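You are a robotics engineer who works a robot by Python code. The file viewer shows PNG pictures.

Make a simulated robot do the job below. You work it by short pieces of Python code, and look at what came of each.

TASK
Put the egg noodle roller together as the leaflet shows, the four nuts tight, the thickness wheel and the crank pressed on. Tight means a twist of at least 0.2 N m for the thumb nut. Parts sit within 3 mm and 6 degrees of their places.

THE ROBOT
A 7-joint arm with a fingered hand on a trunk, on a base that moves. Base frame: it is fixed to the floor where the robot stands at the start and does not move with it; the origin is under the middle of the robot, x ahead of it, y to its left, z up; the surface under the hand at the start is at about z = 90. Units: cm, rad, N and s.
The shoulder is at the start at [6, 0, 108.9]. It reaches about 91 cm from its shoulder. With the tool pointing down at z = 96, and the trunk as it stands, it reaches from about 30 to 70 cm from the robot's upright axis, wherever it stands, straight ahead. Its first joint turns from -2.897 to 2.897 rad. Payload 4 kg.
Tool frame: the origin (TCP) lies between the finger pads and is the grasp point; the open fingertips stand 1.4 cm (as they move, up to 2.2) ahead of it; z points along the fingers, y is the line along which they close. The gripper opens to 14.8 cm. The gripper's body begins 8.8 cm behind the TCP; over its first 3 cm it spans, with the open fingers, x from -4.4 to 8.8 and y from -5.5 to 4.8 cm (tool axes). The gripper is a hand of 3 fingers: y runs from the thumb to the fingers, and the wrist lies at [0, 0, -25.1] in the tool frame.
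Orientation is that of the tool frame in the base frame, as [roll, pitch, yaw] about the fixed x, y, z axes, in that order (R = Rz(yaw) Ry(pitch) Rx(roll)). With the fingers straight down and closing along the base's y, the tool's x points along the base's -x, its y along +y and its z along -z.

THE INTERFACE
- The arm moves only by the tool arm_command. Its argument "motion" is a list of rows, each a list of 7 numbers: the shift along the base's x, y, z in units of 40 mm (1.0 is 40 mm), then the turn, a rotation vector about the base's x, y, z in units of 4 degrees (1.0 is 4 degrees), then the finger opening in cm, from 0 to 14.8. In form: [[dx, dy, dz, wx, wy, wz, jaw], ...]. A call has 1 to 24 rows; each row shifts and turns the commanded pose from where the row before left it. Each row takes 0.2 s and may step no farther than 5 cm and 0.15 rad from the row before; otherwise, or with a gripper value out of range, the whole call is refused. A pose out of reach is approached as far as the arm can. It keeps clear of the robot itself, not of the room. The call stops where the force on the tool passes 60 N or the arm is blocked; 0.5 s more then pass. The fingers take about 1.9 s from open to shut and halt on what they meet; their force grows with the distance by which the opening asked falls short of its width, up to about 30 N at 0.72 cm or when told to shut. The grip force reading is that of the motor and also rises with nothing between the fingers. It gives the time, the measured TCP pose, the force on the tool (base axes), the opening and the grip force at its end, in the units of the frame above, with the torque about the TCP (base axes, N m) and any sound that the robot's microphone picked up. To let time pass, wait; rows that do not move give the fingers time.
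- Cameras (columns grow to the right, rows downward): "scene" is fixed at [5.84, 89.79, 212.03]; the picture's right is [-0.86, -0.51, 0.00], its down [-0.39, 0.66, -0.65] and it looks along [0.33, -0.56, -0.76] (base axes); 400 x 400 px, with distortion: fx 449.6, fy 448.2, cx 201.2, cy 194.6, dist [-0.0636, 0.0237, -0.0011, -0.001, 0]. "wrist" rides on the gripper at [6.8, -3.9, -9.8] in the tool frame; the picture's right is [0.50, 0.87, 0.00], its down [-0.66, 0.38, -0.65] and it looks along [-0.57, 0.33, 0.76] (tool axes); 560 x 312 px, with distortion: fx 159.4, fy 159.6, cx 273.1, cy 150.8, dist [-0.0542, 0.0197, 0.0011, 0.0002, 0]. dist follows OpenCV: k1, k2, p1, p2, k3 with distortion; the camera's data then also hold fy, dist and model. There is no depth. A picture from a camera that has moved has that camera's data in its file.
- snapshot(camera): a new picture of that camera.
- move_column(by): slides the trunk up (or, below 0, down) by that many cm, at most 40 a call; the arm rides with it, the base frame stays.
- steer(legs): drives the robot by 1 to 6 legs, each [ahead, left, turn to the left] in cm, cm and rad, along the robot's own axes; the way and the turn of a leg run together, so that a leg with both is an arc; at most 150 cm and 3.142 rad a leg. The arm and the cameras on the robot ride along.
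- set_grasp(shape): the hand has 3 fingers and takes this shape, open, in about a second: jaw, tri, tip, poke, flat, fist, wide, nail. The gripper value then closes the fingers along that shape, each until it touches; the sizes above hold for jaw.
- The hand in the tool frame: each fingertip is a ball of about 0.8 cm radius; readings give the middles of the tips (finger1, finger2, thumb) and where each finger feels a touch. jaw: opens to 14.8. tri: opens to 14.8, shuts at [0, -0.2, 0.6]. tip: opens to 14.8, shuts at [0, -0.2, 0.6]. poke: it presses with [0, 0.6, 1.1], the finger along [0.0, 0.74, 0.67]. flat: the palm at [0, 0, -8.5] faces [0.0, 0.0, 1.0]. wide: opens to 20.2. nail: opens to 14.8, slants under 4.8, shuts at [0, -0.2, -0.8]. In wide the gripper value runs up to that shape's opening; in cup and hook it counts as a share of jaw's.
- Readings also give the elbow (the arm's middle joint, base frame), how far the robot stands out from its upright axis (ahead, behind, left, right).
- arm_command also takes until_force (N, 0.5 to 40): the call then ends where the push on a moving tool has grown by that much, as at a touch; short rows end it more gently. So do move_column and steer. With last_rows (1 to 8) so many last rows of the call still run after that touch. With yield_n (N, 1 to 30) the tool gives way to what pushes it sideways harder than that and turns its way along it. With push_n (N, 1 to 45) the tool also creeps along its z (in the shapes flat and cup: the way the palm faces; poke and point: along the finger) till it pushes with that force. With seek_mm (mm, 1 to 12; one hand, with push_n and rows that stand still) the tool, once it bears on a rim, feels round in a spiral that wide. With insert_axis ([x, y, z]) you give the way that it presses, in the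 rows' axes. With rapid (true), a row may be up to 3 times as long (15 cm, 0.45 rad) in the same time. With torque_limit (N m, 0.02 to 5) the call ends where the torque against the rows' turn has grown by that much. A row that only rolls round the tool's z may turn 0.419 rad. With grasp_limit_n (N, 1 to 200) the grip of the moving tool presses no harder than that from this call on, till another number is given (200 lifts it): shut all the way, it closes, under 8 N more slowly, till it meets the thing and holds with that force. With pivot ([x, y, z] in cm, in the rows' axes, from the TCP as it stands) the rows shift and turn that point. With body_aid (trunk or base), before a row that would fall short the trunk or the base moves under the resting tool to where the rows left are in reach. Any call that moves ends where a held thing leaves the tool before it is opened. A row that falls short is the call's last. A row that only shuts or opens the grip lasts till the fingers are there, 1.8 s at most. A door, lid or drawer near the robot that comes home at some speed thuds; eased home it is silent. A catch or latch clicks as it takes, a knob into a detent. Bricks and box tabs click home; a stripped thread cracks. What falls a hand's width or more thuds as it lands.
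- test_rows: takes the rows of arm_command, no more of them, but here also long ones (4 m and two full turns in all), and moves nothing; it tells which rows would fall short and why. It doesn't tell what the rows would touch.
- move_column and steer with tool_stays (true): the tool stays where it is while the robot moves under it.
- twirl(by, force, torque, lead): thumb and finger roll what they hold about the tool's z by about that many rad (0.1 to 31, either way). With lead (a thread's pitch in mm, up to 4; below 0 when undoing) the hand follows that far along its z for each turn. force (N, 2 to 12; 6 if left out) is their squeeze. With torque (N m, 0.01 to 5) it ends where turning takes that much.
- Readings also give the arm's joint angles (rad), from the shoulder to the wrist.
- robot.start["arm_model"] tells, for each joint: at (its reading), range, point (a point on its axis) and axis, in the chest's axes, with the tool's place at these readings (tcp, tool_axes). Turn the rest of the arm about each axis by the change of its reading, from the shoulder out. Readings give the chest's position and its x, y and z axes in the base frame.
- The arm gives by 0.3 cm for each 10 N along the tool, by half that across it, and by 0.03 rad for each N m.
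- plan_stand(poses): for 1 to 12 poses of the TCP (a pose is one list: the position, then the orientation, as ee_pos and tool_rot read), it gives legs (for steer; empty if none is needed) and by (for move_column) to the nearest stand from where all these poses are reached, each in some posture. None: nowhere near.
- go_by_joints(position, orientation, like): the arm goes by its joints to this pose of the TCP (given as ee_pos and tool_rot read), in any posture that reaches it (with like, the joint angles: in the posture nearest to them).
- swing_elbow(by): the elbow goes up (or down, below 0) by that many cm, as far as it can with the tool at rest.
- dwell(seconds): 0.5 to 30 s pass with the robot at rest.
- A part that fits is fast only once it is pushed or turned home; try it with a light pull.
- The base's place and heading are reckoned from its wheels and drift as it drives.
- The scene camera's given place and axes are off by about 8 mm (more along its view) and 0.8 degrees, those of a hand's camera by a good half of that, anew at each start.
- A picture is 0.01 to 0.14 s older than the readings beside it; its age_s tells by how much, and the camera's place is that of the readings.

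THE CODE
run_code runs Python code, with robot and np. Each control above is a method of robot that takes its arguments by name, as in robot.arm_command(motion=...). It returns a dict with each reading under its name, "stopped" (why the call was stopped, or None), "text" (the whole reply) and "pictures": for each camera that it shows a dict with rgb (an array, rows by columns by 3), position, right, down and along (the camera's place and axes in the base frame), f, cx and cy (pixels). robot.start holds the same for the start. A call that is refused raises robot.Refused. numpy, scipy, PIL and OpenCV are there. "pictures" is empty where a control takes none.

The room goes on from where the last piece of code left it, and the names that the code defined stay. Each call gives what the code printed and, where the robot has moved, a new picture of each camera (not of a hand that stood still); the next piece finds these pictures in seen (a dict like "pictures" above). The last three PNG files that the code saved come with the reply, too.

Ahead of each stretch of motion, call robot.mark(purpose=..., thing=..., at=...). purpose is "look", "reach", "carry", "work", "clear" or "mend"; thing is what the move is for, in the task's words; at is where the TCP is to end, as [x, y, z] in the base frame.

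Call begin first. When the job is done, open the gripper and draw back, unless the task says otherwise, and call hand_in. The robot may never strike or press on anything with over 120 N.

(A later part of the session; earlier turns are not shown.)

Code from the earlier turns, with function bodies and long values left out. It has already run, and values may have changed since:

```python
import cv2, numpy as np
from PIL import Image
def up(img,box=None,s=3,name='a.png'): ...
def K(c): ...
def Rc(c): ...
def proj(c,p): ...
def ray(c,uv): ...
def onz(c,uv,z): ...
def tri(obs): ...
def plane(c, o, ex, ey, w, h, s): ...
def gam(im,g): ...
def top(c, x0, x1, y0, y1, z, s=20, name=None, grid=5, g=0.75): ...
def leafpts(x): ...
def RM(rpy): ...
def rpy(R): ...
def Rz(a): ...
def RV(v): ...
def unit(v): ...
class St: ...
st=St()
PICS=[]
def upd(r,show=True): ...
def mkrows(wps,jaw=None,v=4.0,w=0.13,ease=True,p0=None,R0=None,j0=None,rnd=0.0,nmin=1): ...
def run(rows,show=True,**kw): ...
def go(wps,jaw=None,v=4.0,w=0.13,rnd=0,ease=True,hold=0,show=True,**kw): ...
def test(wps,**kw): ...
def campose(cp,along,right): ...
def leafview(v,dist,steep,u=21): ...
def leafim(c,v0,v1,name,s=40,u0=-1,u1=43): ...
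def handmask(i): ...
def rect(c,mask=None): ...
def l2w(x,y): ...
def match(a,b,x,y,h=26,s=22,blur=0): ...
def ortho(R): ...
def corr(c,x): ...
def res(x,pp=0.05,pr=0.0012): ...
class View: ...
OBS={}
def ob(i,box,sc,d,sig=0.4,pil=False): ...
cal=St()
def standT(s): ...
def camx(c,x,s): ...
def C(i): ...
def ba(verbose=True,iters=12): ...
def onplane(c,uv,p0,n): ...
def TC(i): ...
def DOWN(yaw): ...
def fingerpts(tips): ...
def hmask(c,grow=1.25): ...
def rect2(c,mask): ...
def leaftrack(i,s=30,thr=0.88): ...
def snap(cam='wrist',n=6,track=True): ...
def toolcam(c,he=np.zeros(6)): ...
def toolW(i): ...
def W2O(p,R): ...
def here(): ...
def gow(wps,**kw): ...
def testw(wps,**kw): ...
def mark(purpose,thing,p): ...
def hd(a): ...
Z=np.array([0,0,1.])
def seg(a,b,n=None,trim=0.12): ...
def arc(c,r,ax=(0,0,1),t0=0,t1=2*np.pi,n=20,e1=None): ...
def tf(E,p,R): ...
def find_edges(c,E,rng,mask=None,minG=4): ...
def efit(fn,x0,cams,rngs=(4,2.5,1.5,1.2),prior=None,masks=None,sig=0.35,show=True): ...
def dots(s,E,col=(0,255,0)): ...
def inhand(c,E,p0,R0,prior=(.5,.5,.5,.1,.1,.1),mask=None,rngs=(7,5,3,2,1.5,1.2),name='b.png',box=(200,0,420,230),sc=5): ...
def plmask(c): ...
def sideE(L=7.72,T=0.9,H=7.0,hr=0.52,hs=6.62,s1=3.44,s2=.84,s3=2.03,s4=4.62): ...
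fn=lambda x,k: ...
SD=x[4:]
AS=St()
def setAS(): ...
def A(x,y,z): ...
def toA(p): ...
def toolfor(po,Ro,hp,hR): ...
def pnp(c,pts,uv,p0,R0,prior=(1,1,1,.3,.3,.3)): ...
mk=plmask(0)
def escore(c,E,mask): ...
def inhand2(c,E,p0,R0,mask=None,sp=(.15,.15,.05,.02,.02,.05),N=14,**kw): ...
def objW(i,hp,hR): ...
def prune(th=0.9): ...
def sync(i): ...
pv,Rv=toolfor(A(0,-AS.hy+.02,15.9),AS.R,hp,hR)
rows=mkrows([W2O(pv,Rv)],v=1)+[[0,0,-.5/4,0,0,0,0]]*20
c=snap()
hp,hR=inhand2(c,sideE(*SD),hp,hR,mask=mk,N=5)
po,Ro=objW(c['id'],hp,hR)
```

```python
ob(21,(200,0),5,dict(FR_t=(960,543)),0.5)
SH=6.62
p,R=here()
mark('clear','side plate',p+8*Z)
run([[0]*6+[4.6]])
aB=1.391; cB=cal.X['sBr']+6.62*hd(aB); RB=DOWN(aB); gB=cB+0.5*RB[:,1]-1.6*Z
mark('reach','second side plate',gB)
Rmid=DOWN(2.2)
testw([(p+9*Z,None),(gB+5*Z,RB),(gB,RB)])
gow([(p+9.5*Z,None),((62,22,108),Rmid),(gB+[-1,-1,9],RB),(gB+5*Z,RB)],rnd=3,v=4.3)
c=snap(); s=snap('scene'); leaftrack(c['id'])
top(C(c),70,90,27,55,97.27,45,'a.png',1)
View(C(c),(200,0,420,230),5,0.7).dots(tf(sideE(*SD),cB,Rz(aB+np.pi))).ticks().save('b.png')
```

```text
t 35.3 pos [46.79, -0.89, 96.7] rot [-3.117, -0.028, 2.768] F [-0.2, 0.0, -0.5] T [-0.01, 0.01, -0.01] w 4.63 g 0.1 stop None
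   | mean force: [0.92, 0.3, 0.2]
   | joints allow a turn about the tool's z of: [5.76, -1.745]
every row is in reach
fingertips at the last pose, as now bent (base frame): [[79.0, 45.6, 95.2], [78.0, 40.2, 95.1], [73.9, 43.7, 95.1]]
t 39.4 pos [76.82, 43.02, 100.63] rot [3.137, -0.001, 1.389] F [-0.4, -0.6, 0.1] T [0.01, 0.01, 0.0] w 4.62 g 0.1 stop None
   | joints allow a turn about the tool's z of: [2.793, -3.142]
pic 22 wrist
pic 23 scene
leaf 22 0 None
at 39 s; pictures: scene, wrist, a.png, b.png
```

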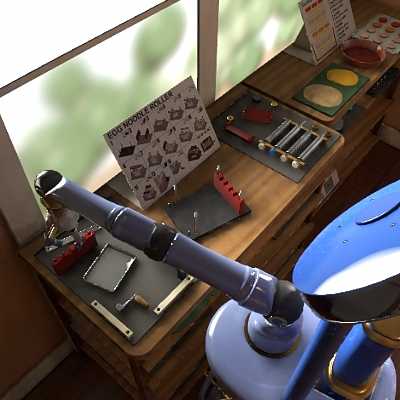

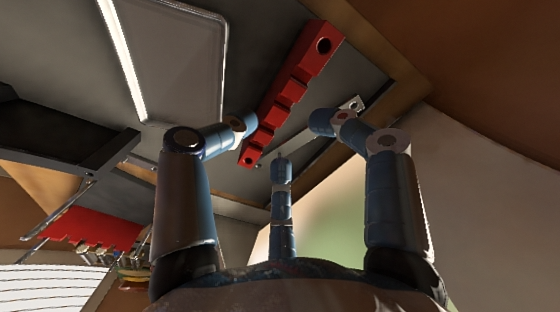

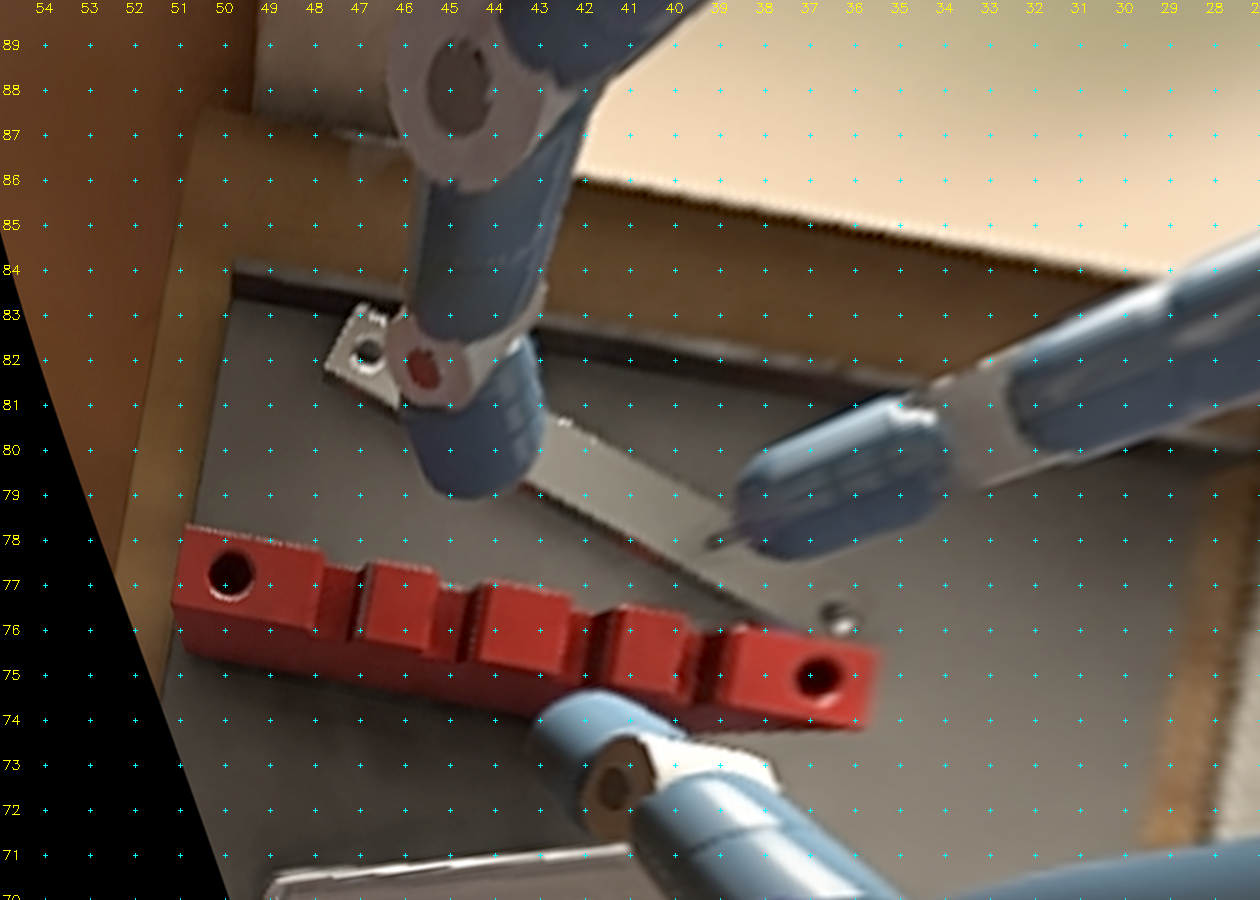

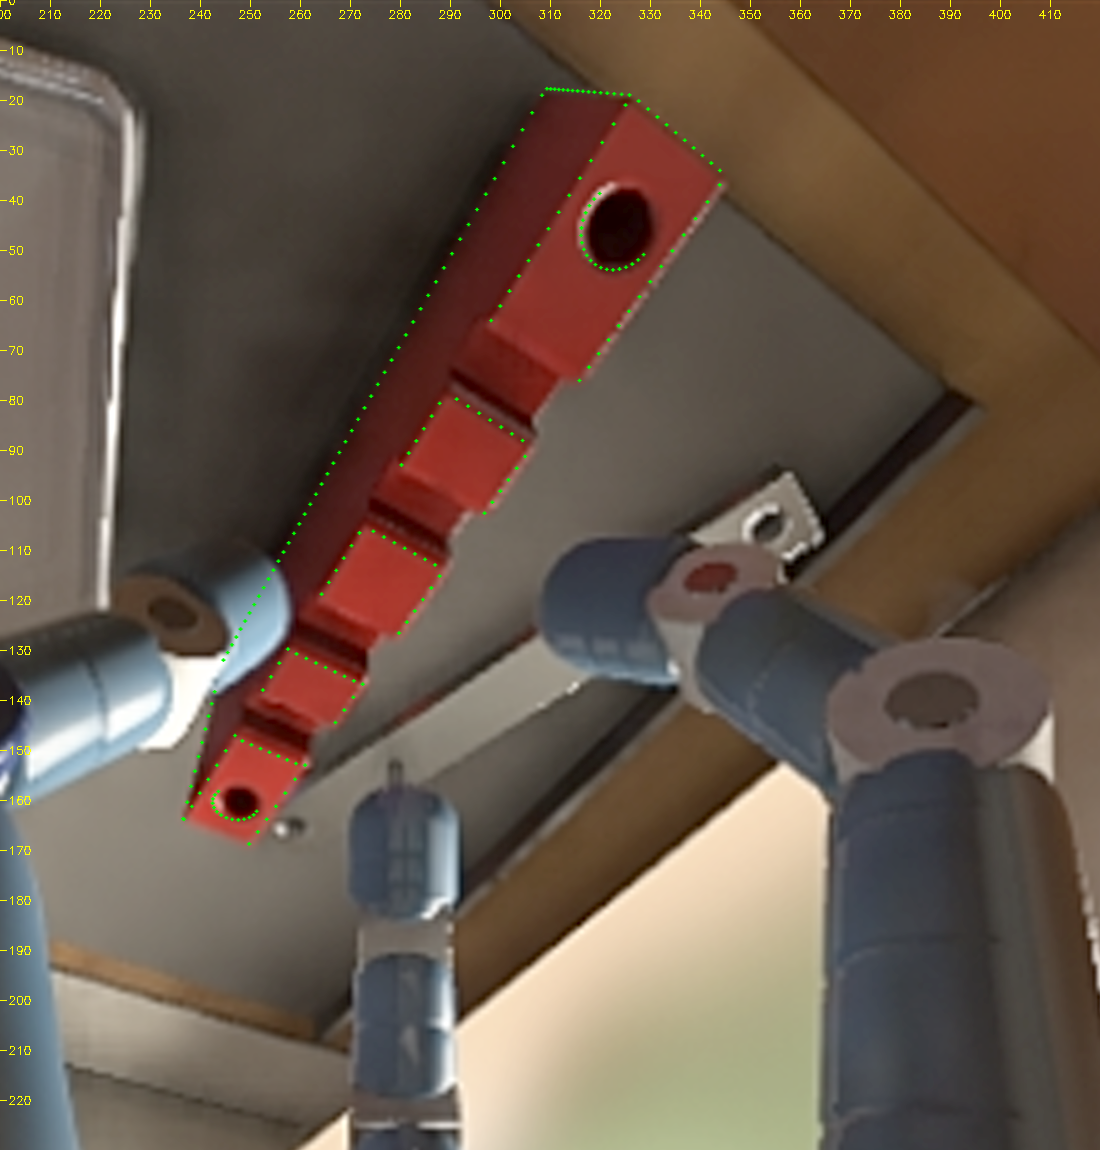

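```python
ob(22,(200,0),5,dict(sBr=(238,802),t1l=(767,526),t1r=(289,827)),0.3)
ob(22,(200,0),5,dict(mLbl=(985,402)),1.0)
ba(['sBr','t1l','t1r','FR_t']); setAS()
x=efit(lambda y,k:tf(sideE(*SD),y[:3],Rz(y[3])),np.r_[cB,aB+np.pi],[C(22)],masks=[hmask(PICS[22])],rngs=(2,1.5,1.2),prior=[.3,.3,.05,.05])
cB=x[:3]; aB=x[3]-np.pi; RB=DOWN(aB); gB=cB+0.5*RB[:,1]-1.6*Z
sync(22); mark('reach','second side plate',gB)
gow([(gB,RB,4.0)],v=2.5)
r=run([[0]*6+[0]]*3,grasp_limit_n=12); print(r['fingertips'])
```

```text
he [-0.6203  0.0574 -0.1185 -0.0054 -0.0061 -0.0069] sd [0.0327 0.0433 0.0437 0.0008 0.0009 0.0008]
sc [ 0.5681  0.4169  0.2101 -0.0004  0.0121  0.0002] chi 190.5 1004 prior 51.5 tips [ 2.6  1.2 -1.3  0.4 -0.4 -1.   0.1 -0.1 -0.4  1.7  0.4 -1.4]
{1: array([-0.311 , -0.0754,  0.0013])}
FR_t [ 40.64   1.21 102.11] [0.05 0.06 0.06] 1:0.4,0.2 0:0.1,0.3 15:0.3,-0.5 17:-0.4,-0.4 21:-0.3,-0.1
sBr [74.88 36.84 97.34] [0.08 0.07 0.09] 8:-0.1,0.1 0:0.1,0.2 22:-0.0,-0.0
t1r [77.57 30.37 91.55] [0.08 0.06 0.09] 8:0.2,-0.1 0:0.5,0.0 10:0.1,-0.1 22:0.3,0.2
t1l [85.98 45.29 91.41] [0.12 0.07 0.16] 8:-0.2,0.4 0:0.1,-0.2 22:-0.1,-0.1
AS [50.488  5.563 91.624] -0.4929 hx 6.614 hy 8.495 top 102.1
fit [76.0557 43.2605 97.1881  4.5343] sd [0.005 0.005 0.013 0.001] n 198 med px 0.18
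t 40.6 pos [76.96, 43.35, 95.64] rot [3.137, -0.001, 1.389] F [0.1, 0.4, -0.2] T [-0.01, -0.04, 0.01] w 3.99 g 0.1 stop None
   | joints allow a turn about the tool's z of: [2.967, -3.316]
t 42.3 pos [76.97, 43.32, 95.67] rot [3.139, 0.0, 1.39] F [1.0, -1.6, -0.4] T [-0.01, 0.02, 0.03] w 1.96 g 12.0 stop None
   | mean force: [0.45, -0.47, 0.3]
   | touch: [-, [-0.67, 0.14, 0.67], [-0.02, -1.63, 0.56]]
   | joints allow a turn about the tool's z of: [2.967, -3.316]
[[1.67, 0.95, 0.47], [-0.72, 0.7, 0.68], [-0.04, -2.33, 0.59]]
at 42 s; pictures: scene, wrist
```

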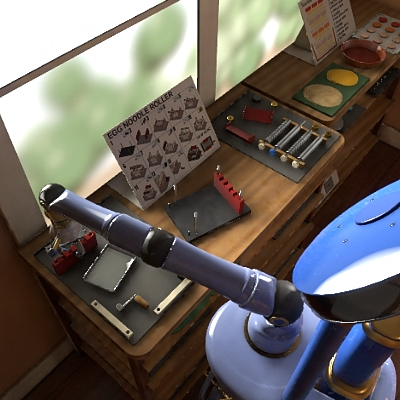

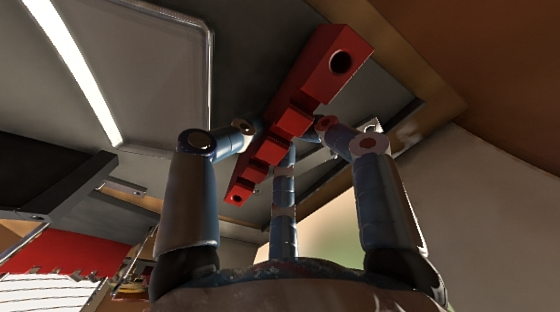

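```python
p,R=here()
hp0=np.array([0,-.8,-1.6]); hR0=RM([np.pi,0,np.pi])
mark('carry','second side plate',toolfor(A(0,AS.hy,SH),AS.R,hp0,hR0)[0])
gow([(p+[0,0,3],RB),(p+[-3,-1.5,7],RB)],rnd=1.5,v=3)
print(st.r['fingertips'])
c=snap()
hp,hR=inhand2(c,sideE(*SD),hp0,hR0,mask=plmask(0),N=8); print(hp,rpy(hR))
```

```text
t 43.8 pos [73.83, 42.01, 102.58] rot [3.14, 0.0, 1.398] F [0.7, -0.6, -4.9] T [0.04, -0.04, -0.02] w 1.89 g 11.4 stop None
   | touch: [-, [-0.04, 0.35, 0.4], [0.02, -1.71, 0.54]]
   | joints allow a turn about the tool's z of: [2.967, -3.316]
[[1.01, 0.6, 0.28], [-0.2, 0.56, 0.38], [-0.04, -2.21, 0.6]]
pic 24 wrist
score 144.4 222
fit [-0.0067  0.0025  0.0065  0.0003  0.     -0.0002] sd [0.004 0.004 0.007 0.001 0.001 0.001] n 195 med px 0.14
[ 0.0007049  -0.97546268 -1.66964585] [-3.07623114  0.01167811  3.09871959]
at 44 s; pictures: scene, wrist, b.png
```

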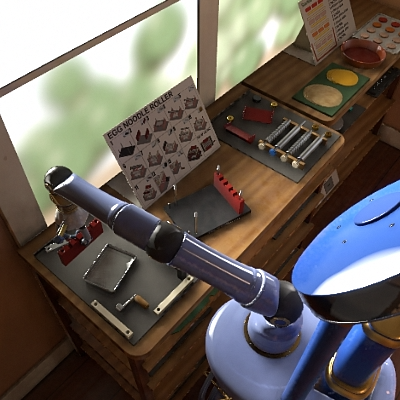

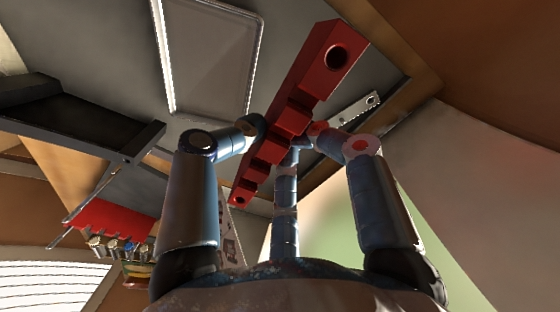

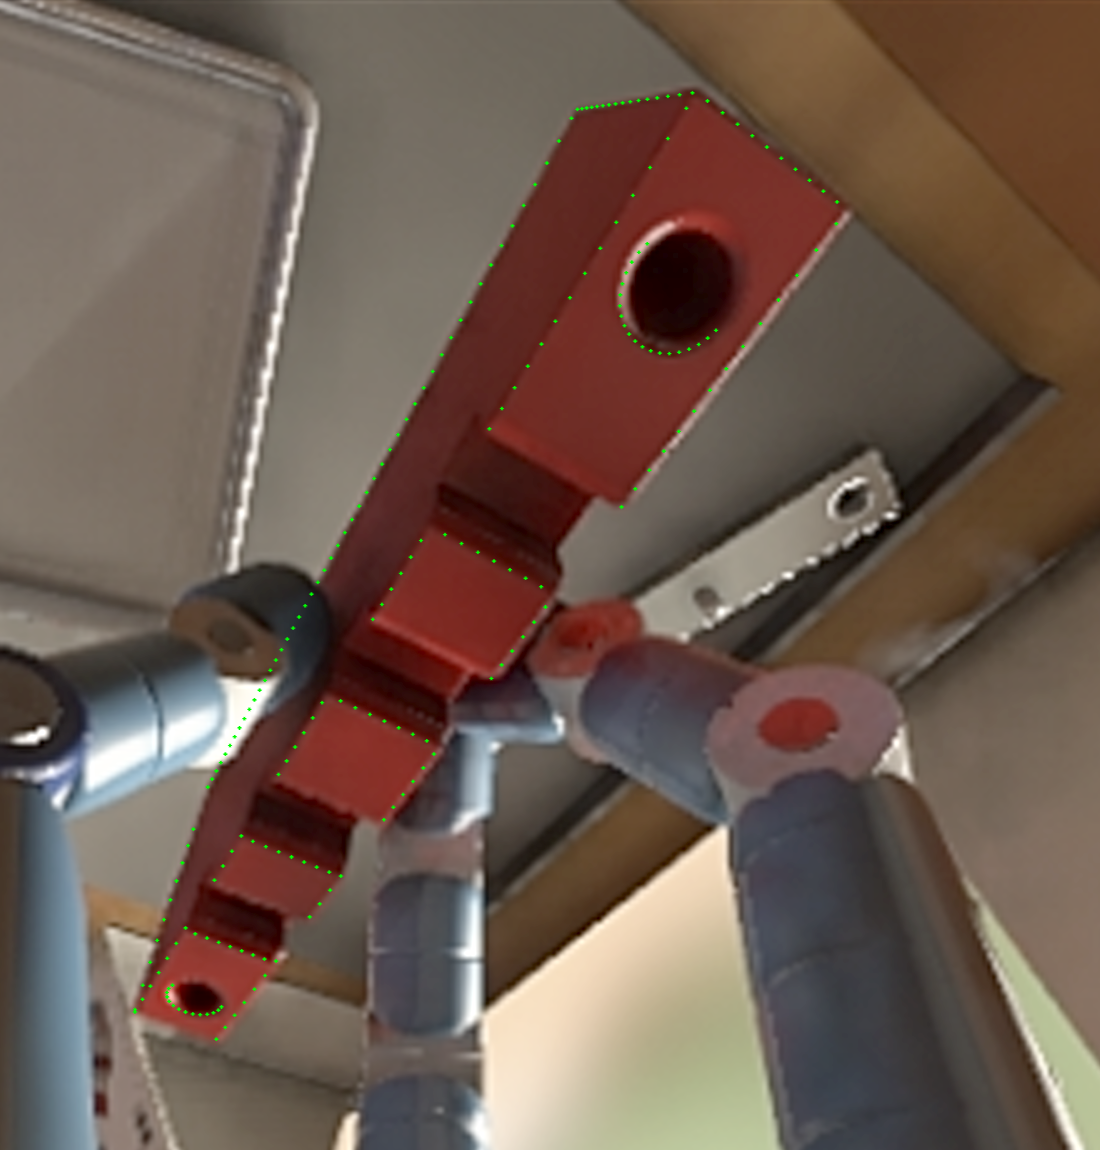

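```python
pv,Rv=toolfor(A(0,AS.hy,AS.top-AS.o[2]+SH+1.1),AS.R,hp,RV([0,0,.1])@hR); print(pv,rpy(Rv))
gow([((65,29,109.5),DOWN(2.1)),(pv+[1,2,.7],Rv),(pv,Rv)],rnd=3,v=3.5)
def meas(hp,hR,E,pts,mask=None,N=8,track=True,**kw):
    c=snap(); print(st.r['fingertips'])
    if track: leaftrack(c['id']); prune(); ba(False,iters=6); setAS()
    hp,hR=inhand2(c,E,hp,hR,mask=mask,N=N,**kw); print('inhand',hp.round(3),rpy(hR).round(4))
    po,Ro=objW(c['id'],hp,hR)
    for p in pts: print('  in AS',p,toA(po+Ro@np.array(p)).round(2))
    sync(c['id']); return c,hp,hR
SP=[[-6.62,0,-SH],[6.62,0,-SH],[-6.62,0,0],[6.62,0,0]]
c,hp,hR=meas(hp,RV([0,0,.1])@hR,sideE(*SD),SP,mk,14)
v=View(C(c),(150,0,420,230),5,0.7)
for n in('FR','FL','BR','BL'): v.circ(cal.X[n+'_t'],.4).circ(cal.X[n+'_b'],.35)
v.line([cal.X[n] for n in('cFR','cFL','cBL','cBR')],closed=True).ticks().save('a.png')
```

```text
[ 54.85067695  13.84267235 108.09366378] [-3.07699702 -0.01536372  2.70495481]
t 46.9 pos [55.11, 13.88, 108.13] rot [-3.071, -0.017, 2.703] F [0.2, 0.1, -3.7] T [0.05, -0.03, -0.02] w 1.89 g 11.9 stop None
   | touch: [-, [0.01, 0.37, 0.43], [0.02, -1.63, 0.64]]
   | joints allow a turn about the tool's z of: [5.411, -1.396]
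pic 25 wrist
[[1.01, 0.6, 0.28], [-0.2, 0.56, 0.38], [-0.04, -2.21, 0.6]]
leaf 25 55 [0.25 0.12]
pruned 1
he [-0.6121  0.0596 -0.1234 -0.0053 -0.0066 -0.0067] sd [0.0324 0.0429 0.0434 0.0008 0.0009 0.0008]
sc [ 0.5191  0.4531  0.1831 -0.0003  0.0124  0.0009] chi 197.0 1112 prior 61.5 tips [ 2.6  1.3 -1.4  0.4 -0.3 -1.   0.1 -0.1 -0.4  1.7  0.3 -1.4]
{1: array([-0.3106, -0.0294,  0.0007])}
AS [50.493  5.59  91.62 ] -0.4941 hx 6.617 hy 8.492 top 102.1
score 146.3 222
fit [-0.     -0.0002 -0.0001  0.      0.      0.    ] sd [0.003 0.004 0.007 0.001 0.001 0.001] n 195 med px 0.26
inhand [ 0.015 -0.995 -1.701] [-3.0713  0.0134  3.0955]
  in AS [-6.62, 0, -6.62] [-6.66  7.58 11.79]
  in AS [6.62, 0, -6.62] [ 6.51  8.99 11.71]
  in AS [-6.62, 0, 0] [-6.62  7.58 18.41]
  in AS [6.62, 0, 0] [ 6.55  8.99 18.33]
at 47 s; pictures: scene, wrist, b.png, a.png
```

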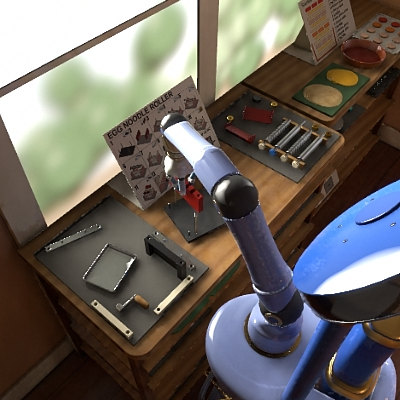

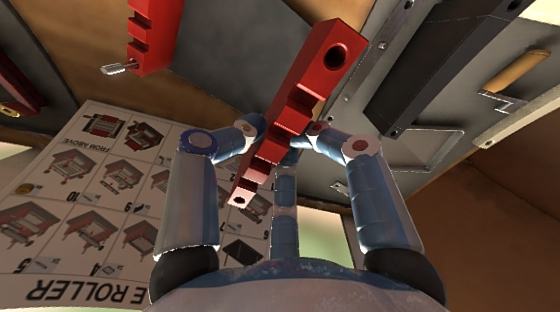

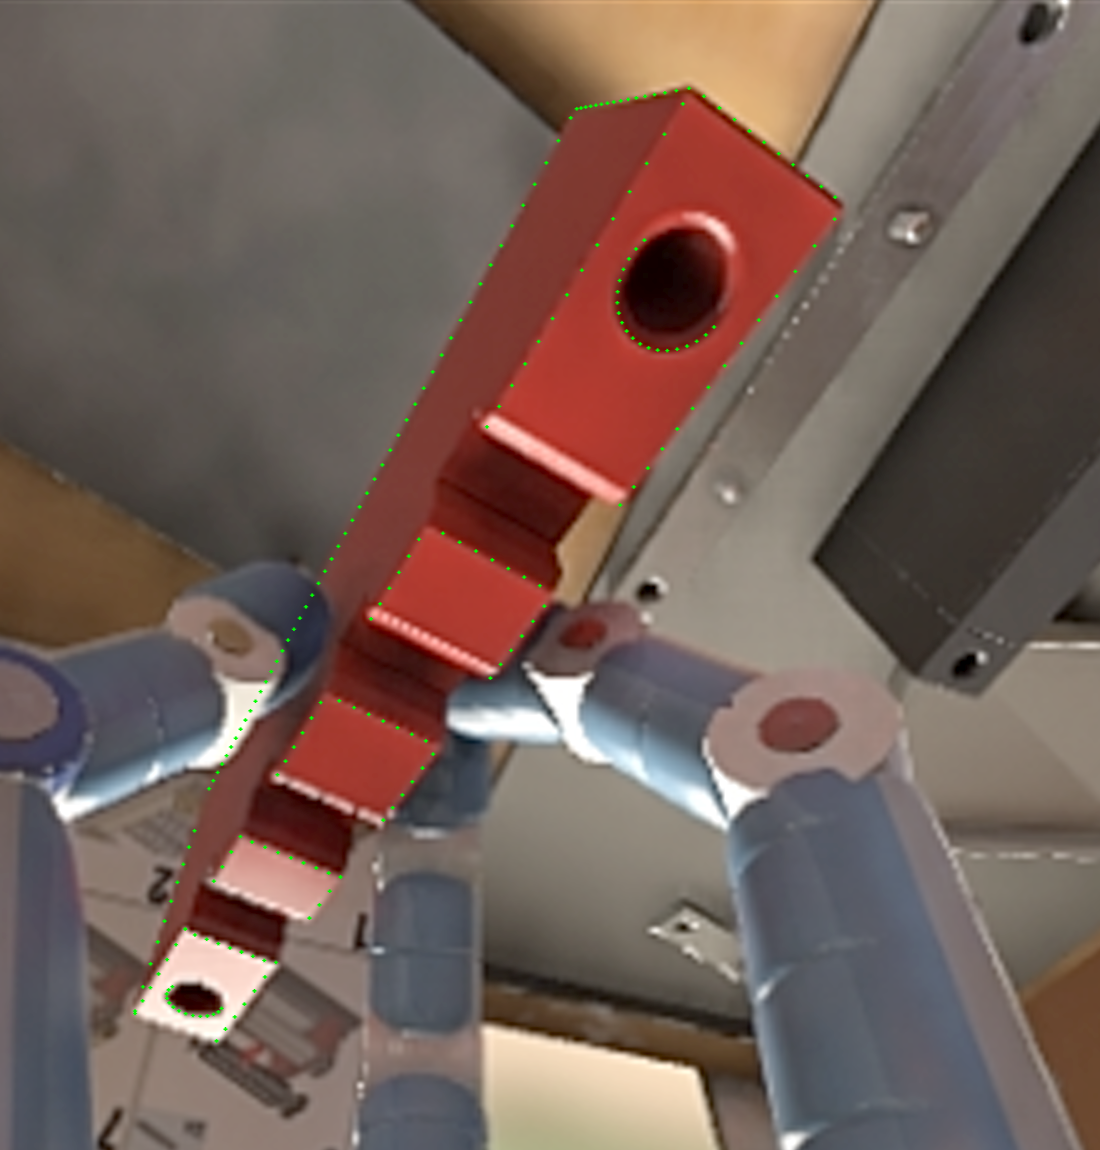

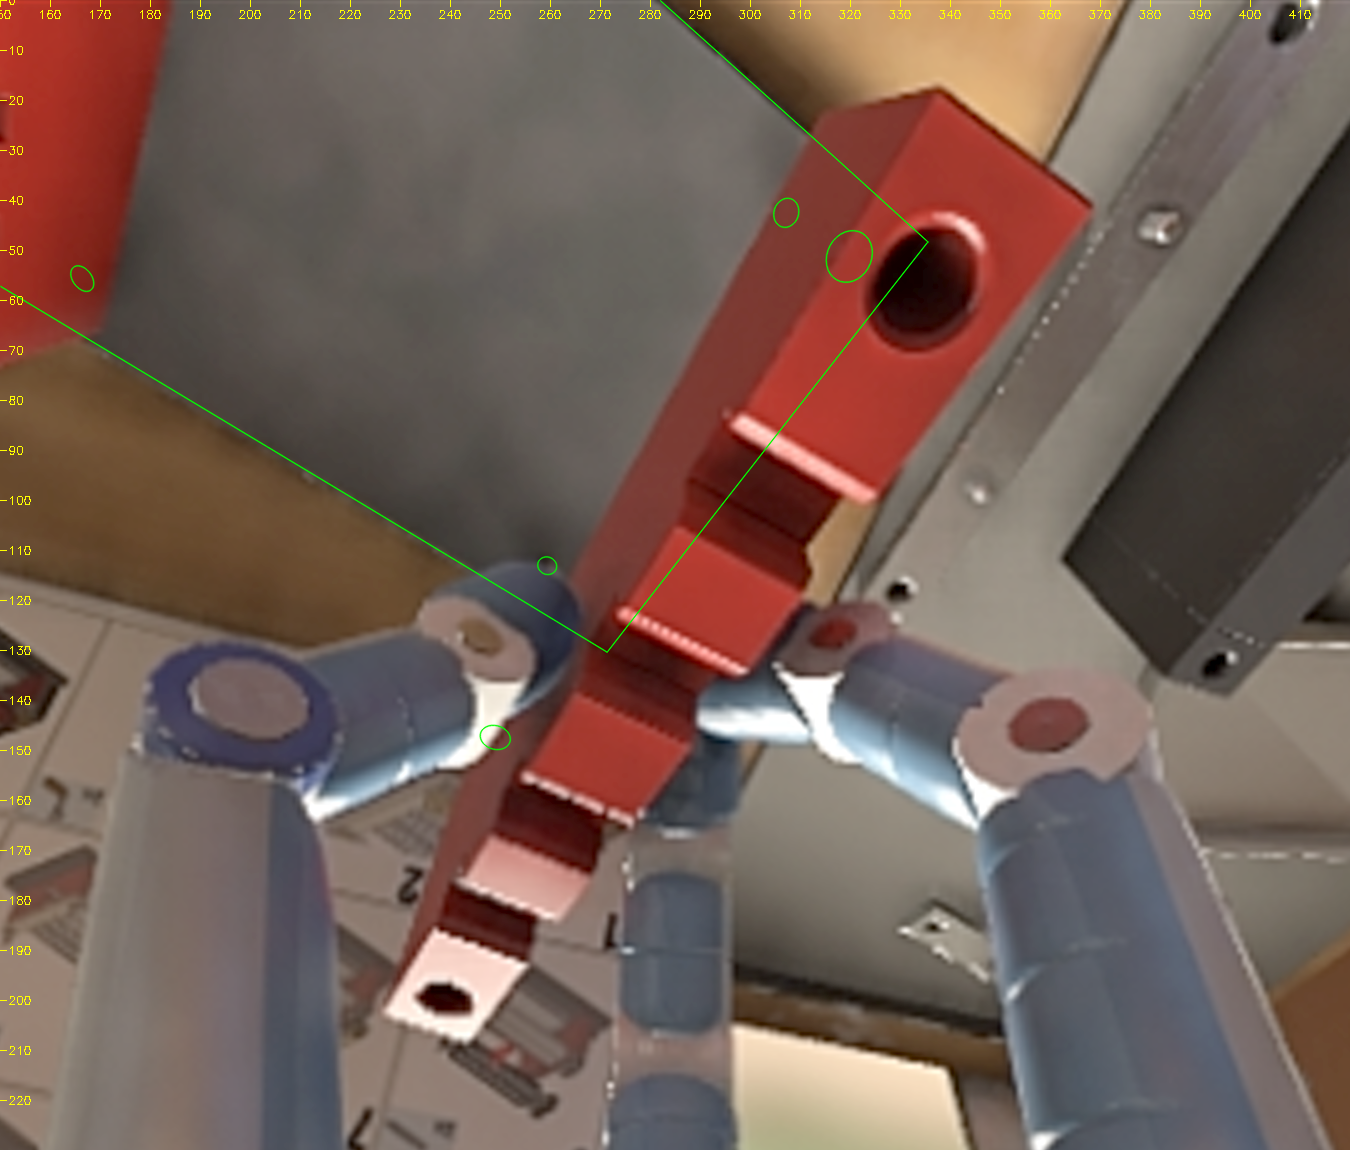

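```python
print({i:cal.dp[i].round(4) for i in cal.dp})
v=View(C(c),(80,0,200,100),11,0.7)
for n in('BR',): v.circ(cal.X[n+'_t'],.4)
E=sideE(*SD); v.dots(tf(E*[1,-1,1,1,-1,1],A(0,-AS.hy,SH),AS.R)).ticks().save('a.png')
print([toA(cal.X[n]).round(2) for n in('cFR','cFL','cBL','cBR','pFL_b')])
```

```text
{1: array([ 0.0197, -0.0026,  0.0074,  0.0002,  0.0008, -0.0005]), 2: array([ 0.0388, -0.0262,  0.0228,  0.0003,  0.0003,  0.001 ]), 4: array([ 0.0068, -0.0473, -0.0078,  0.0006,  0.0005,  0.0008]), 5: array([ 0.0297, -0.0241,  0.0553, -0.    , -0.0003,  0.0003]), 6: array([-0.0473,  0.0225, -0.0985, -0.0004,  0.0003,  0.0004]), 7: array([-0.0654,  0.0449,  0.0002, -0.0007, -0.0011, -0.0004]), 8: array([-0.0067,  0.0278, -0.0297, -0.0003, -0.0007,  0.0002]), 10: array([-0.056 ,  0.0257, -0.0133,  0.0001, -0.0004, -0.0008]), 15: array([ 0.0568, -0.0595,  0.002 ,  0.001 ,  0.0013,  0.0006]), 16: array([-0.0447, -0.0008, -0.0086, -0.0001, -0.001 ,  0.0003]), 17: array([-0.0172,  0.0242, -0.0033, -0.0005, -0.    ,  0.0005]), 18: array([-0.0126,  0.002 , -0.004 ,  0.0005, -0.0002, -0.    ]), 19: array([ 0.0528,  0.0052,  0.0077,  0.0002,  0.0011, -0.0012]), 21: array([-0.0598, -0.0312,  0.0364,  0.0001, -0.0003, -0.0001]), 22: array([-0.0057,  0.0037,  0.0176, -0.0002, -0.0001, -0.0003]), 25: array([ 0.0926,  0.0272, -0.0382, -0.0006, -0.0003, -0.0009])}
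[array([ -8.31, -12.42,  -0.  ]), array([-8.39, 12.29, -0.01]), array([ 8.41, 12.31, -0.01]), array([  8.33, -12.37,  -0.01]), array([-6.76, 11.12, -0.01])]
at 47 s; pictures: a.png
```

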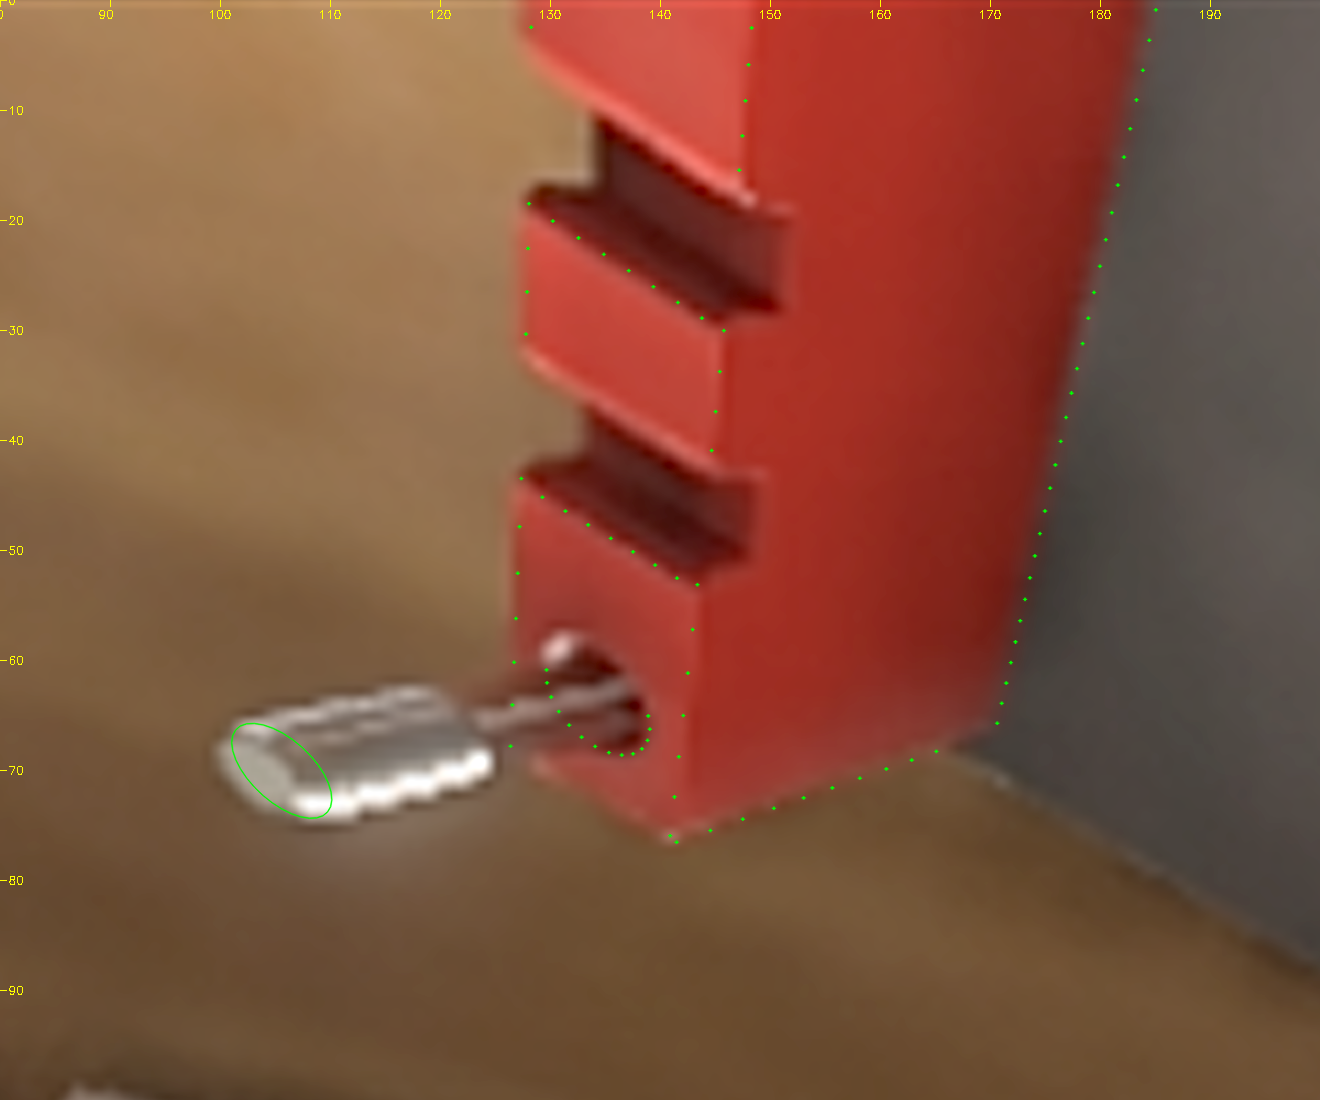

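```python
pv,Rv=toolfor(A(0,AS.hy,10.6+SH+0.45),AS.R,hp,hR)
gow([(pv,Rv)],v=2)
c,hp,hR=meas(hp,hR,sideE(*SD),SP,mk,3)
```

```text
t 47.5 pos [55.26, 13.85, 107.45] rot [-3.068, -0.007, 2.595] F [-0.3, 0.6, -4.3] T [0.05, -0.02, 0.02] w 1.88 g 12.4 stop None
   | touch: [-, [-0.03, 0.31, 0.51], [-0.01, -1.67, 0.62]]
   | joints allow a turn about the tool's z of: [5.236, -1.571]
pic 26 wrist
[[1.01, 0.6, 0.28], [-0.2, 0.56, 0.38], [-0.04, -2.21, 0.6]]
leaf 26 51 [0.36 0.13]
pruned 11
he [-0.6051  0.0666 -0.1196 -0.0054 -0.0066 -0.0069] sd [0.0322 0.0426 0.0431 0.0008 0.0008 0.0008]
sc [ 0.5172  0.4199  0.1892 -0.0004  0.0124  0.0007] chi 206.2 1192 prior 69.0 tips [ 2.5  1.2 -1.4  0.3 -0.4 -1.1  0.  -0.1 -0.5  1.6  0.2 -1.5]
{1: array([-0.2995, -0.0452,  0.0012])}
AS [50.498  5.583 91.633] -0.4935 hx 6.613 hy 8.49 top 102.11
score 148.6 222
fit [ 0.0001 -0.0001 -0.0001  0.      0.      0.    ] sd [0.003 0.004 0.007 0.001 0.001 0.001] n 196 med px 0.25
inhand [ 0.019 -0.978 -1.706] [-3.0733  0.0171  3.0966]
  in AS [-6.62, 0, -6.62] [-6.55  8.6  10.99]
  in AS [6.62, 0, -6.62] [ 6.69  8.55 11.07]
  in AS [-6.62, 0, 0] [-6.58  8.63 17.61]
  in AS [6.62, 0, 0] [ 6.66  8.58 17.69]
at 47 s; pictures: scene, wrist, b.png
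```

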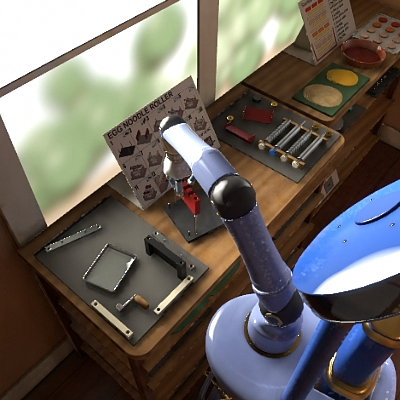

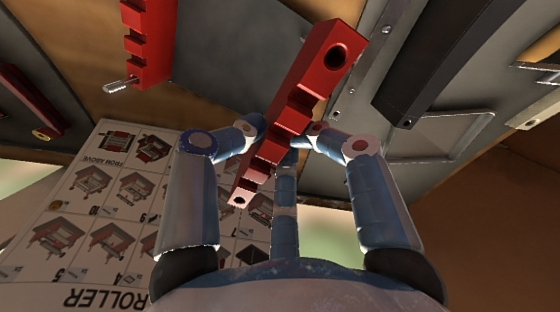

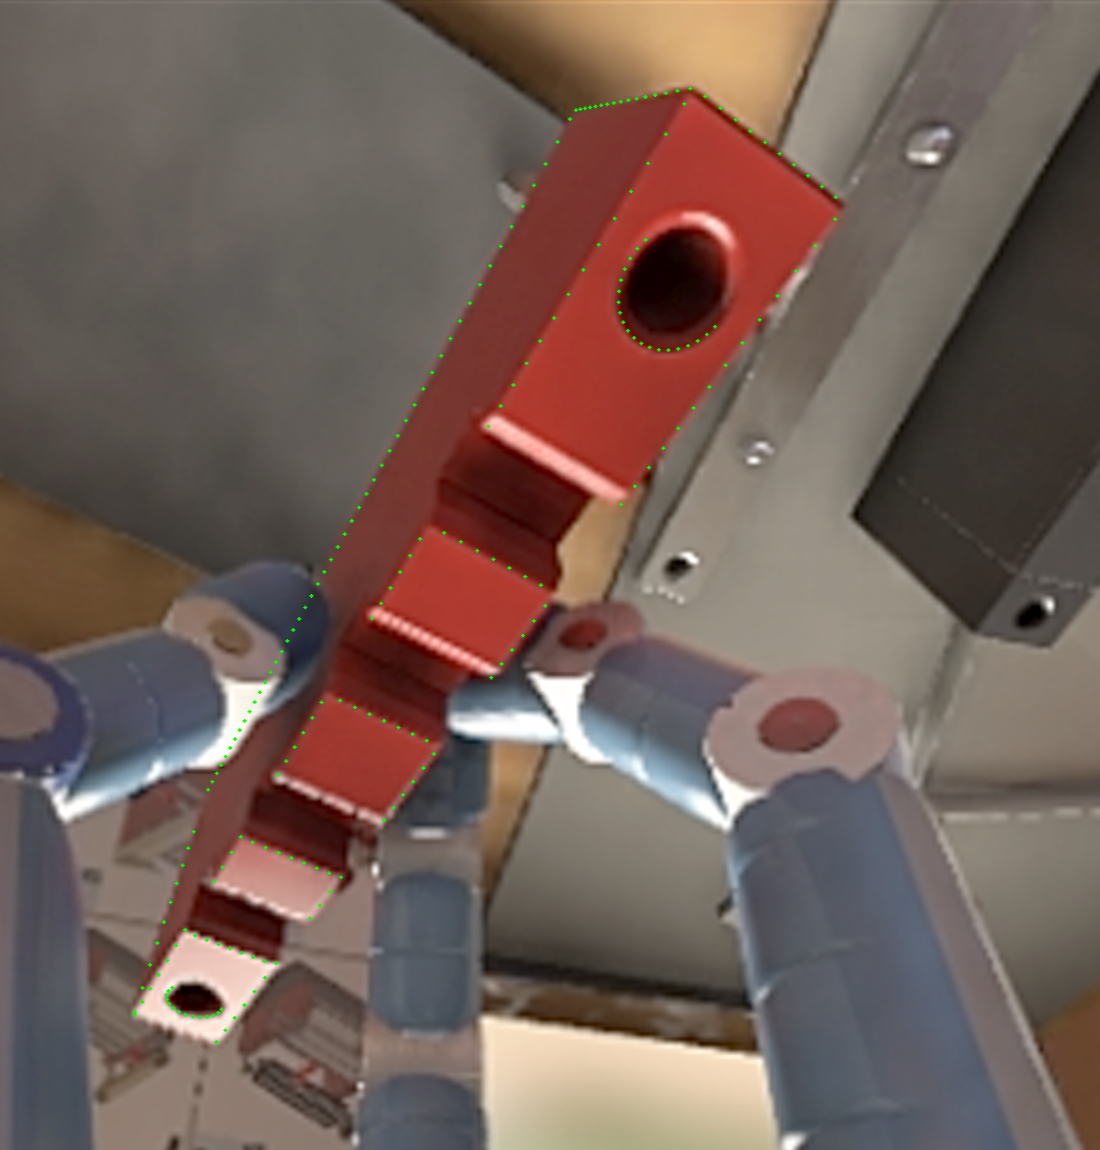

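```python
def meas(hp,hR,E,pts,mask=None,N=8,track=True,**kw):
    c=snap(); print(st.r['fingertips'])
    if track: leaftrack(c['id']); ba(False,iters=6); prune(); setAS()
    hp,hR=inhand2(c,E,hp,hR,mask=mask,N=N,**kw); print('inhand',hp.round(3),rpy(hR).round(4))
    po,Ro=objW(c['id'],hp,hR)
    for p in pts: print('  in AS',p,toA(po+Ro@np.array(p)).round(2))
    sync(c['id']); return c,hp,hR
pv,Rv=toolfor(A(0,AS.hy,10.6+SH+0.2),AS.R,hp,hR)
rows=mkrows([W2O(pv,Rv)],v=2)+[[0,0,-.3/4,0,0,0,0]]*4+[[0,0,-.5/4,0,0,0,0]]*19
r=run(rows,until_force=8)
c,hp,hR=meas(hp,hR,sideE(*SD),SP,mk,5)
```

```text
t 52.6 pos [55.29, 13.9, 96.46] rot [-3.074, -0.018, 2.597] F [-0.6, -0.2, -4.9] T [0.02, -0.04, 0.0] w 1.88 g 12.3 stop None
   | touch: [-, [-0.11, 0.28, 0.49], [-0.03, -1.69, 0.62]]
   | joints allow a turn about the tool's z of: [5.236, -2.269]
pic 27 wrist
[[0.91, 0.5, 0.23], [-0.2, 0.56, 0.38], [-0.04, -2.21, 0.6]]
leaf 27 34 [0.31 0.04]
he [-0.6062  0.065  -0.1262 -0.0053 -0.0064 -0.007 ] sd [0.032  0.0422 0.043  0.0008 0.0008 0.0008]
sc [ 0.5541  0.3937  0.1859 -0.0006  0.0122  0.0004] chi 218.8 1260 prior 70.2 tips [ 2.6  1.2 -1.5  0.4 -0.5 -1.1 -0.  -0.1 -0.5  1.6  0.2 -1.5]
{1: array([-0.3002, -0.0491,  0.0014])}
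pruned 0
AS [50.486  5.579 91.635] -0.4933 hx 6.612 hy 8.489 top 102.12
score 130.1 222
fit [-0.0009  0.0001  0.0022  0.0001 -0.      0.0001] sd [0.004 0.005 0.008 0.001 0.001 0.001] n 194 med px 0.29
inhand [ 0.006 -0.975 -1.641] [-3.0772  0.0144  3.0911]
  in AS [-6.62, 0, -6.62] [-6.53  8.5   0.08]
  in AS [6.62, 0, -6.62] [ 6.71  8.52 -0.03]
  in AS [-6.62, 0, 0] [-6.48  8.52  6.7 ]
  in AS [6.62, 0, 0] [6.76 8.53 6.59]
at 53 s; pictures: scene, wrist, b.png
```

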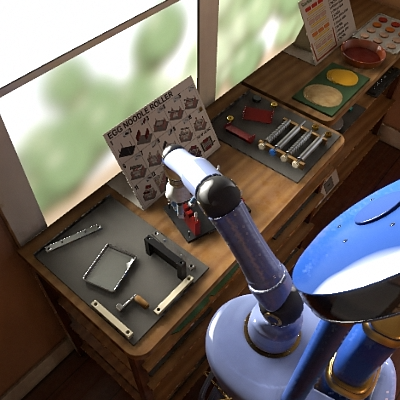

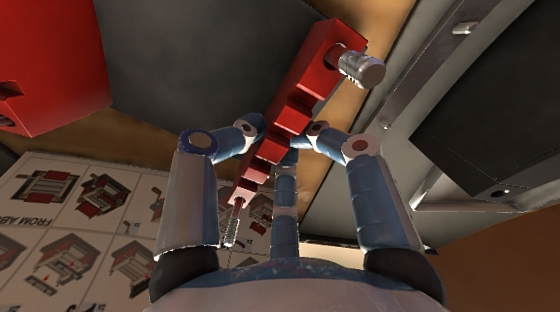

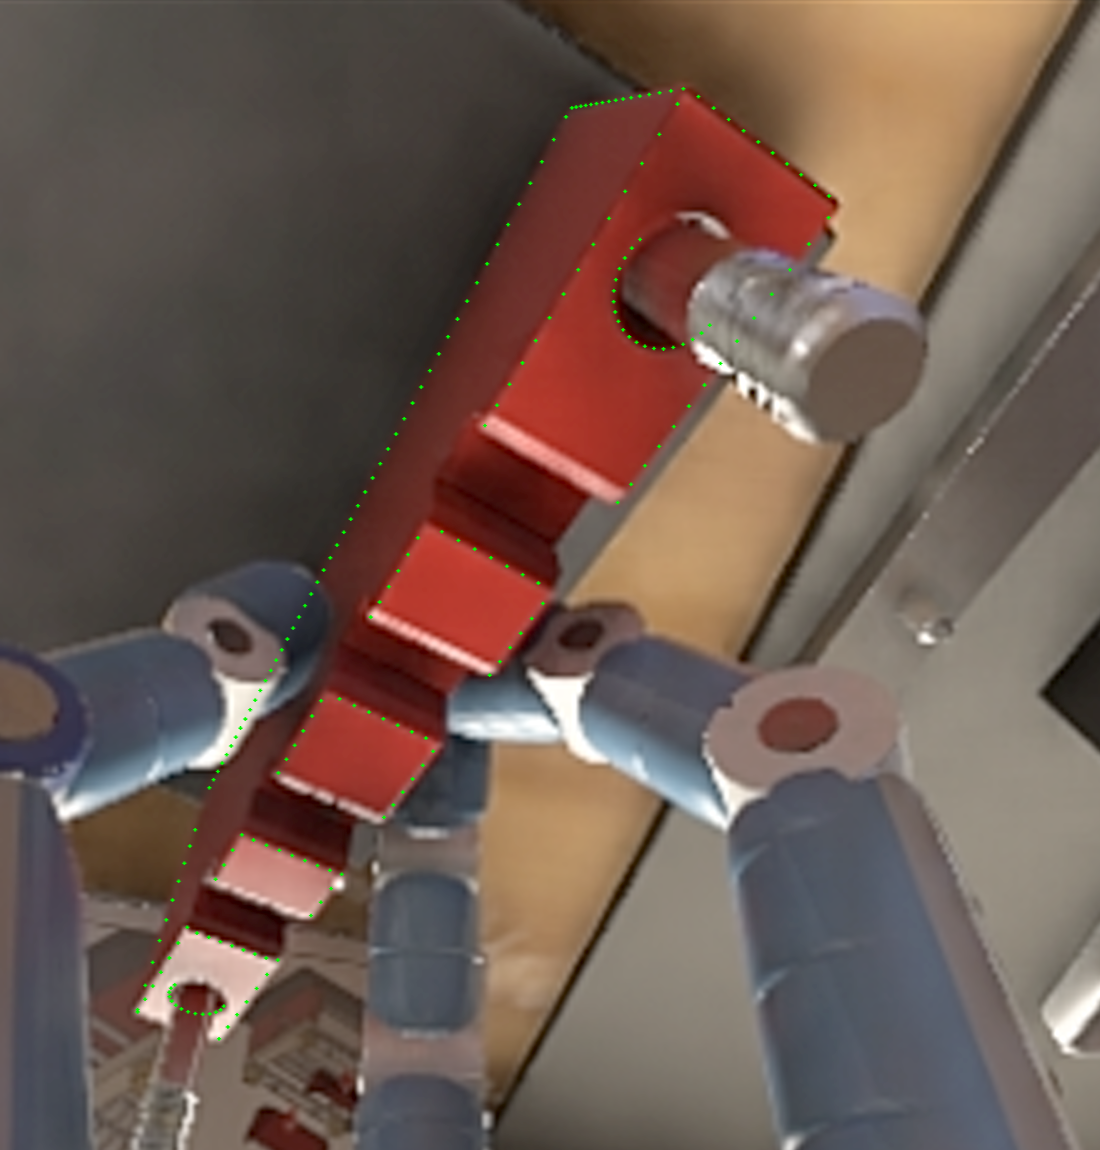

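```python
ob(27,(200,0),5,dict(FL_t=(864,376)),0.5)
r=run([[0,0,-.1/4,0,0,0,0]]*3,until_force=4)
mark('clear','second side plate',here()[0]+9*Z)
run([[0]*6+[4.2]])
ims=[top(C(i),56,76,30,52,92.0,38,None,2) for i in (8,14,22,24)]
Image.fromarray(np.vstack([np.hstack(ims[:2]),np.hstack(ims[2:])])).save('a.png')
View(C(22),(60,0,240,140),8,0.6).ticks().save('b.png')
View(C(14),(325,30,485,150),9,0.7).ticks().save('c.png')
```

```text
t 53.8 pos [55.34, 13.92, 96.33] rot [-3.074, -0.018, 2.597] F [-0.4, 0.2, -3.6] T [0.03, -0.02, 0.0] w 1.94 g 11.8 stop stopped in row 3: the force on the tool changed by as much as was asked; the commanded pose now lies on the row's line, as far along as the tool got
   | touch: [-, [-0.03, 0.31, 0.48], [0.0, -1.73, 0.59]]
   | joints allow a turn about the tool's z of: [5.236, -2.269]
   | stopped in row 3: the force on the tool changed by as much as was asked; the commanded pose now lies on the row's line, as far along as the tool got
t 55.1 pos [55.35, 13.92, 96.3] rot [-3.073, -0.016, 2.596] F [0.5, 0.0, -0.4] T [-0.01, 0.01, 0.03] w 4.33 g 0.1 stop None
   | mean force: [0.09, 0.4, -0.53]
   | joints allow a turn about the tool's z of: [5.236, -2.269]
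at 55 s; pictures: scene, wrist, a.png, b.png, c.png
```

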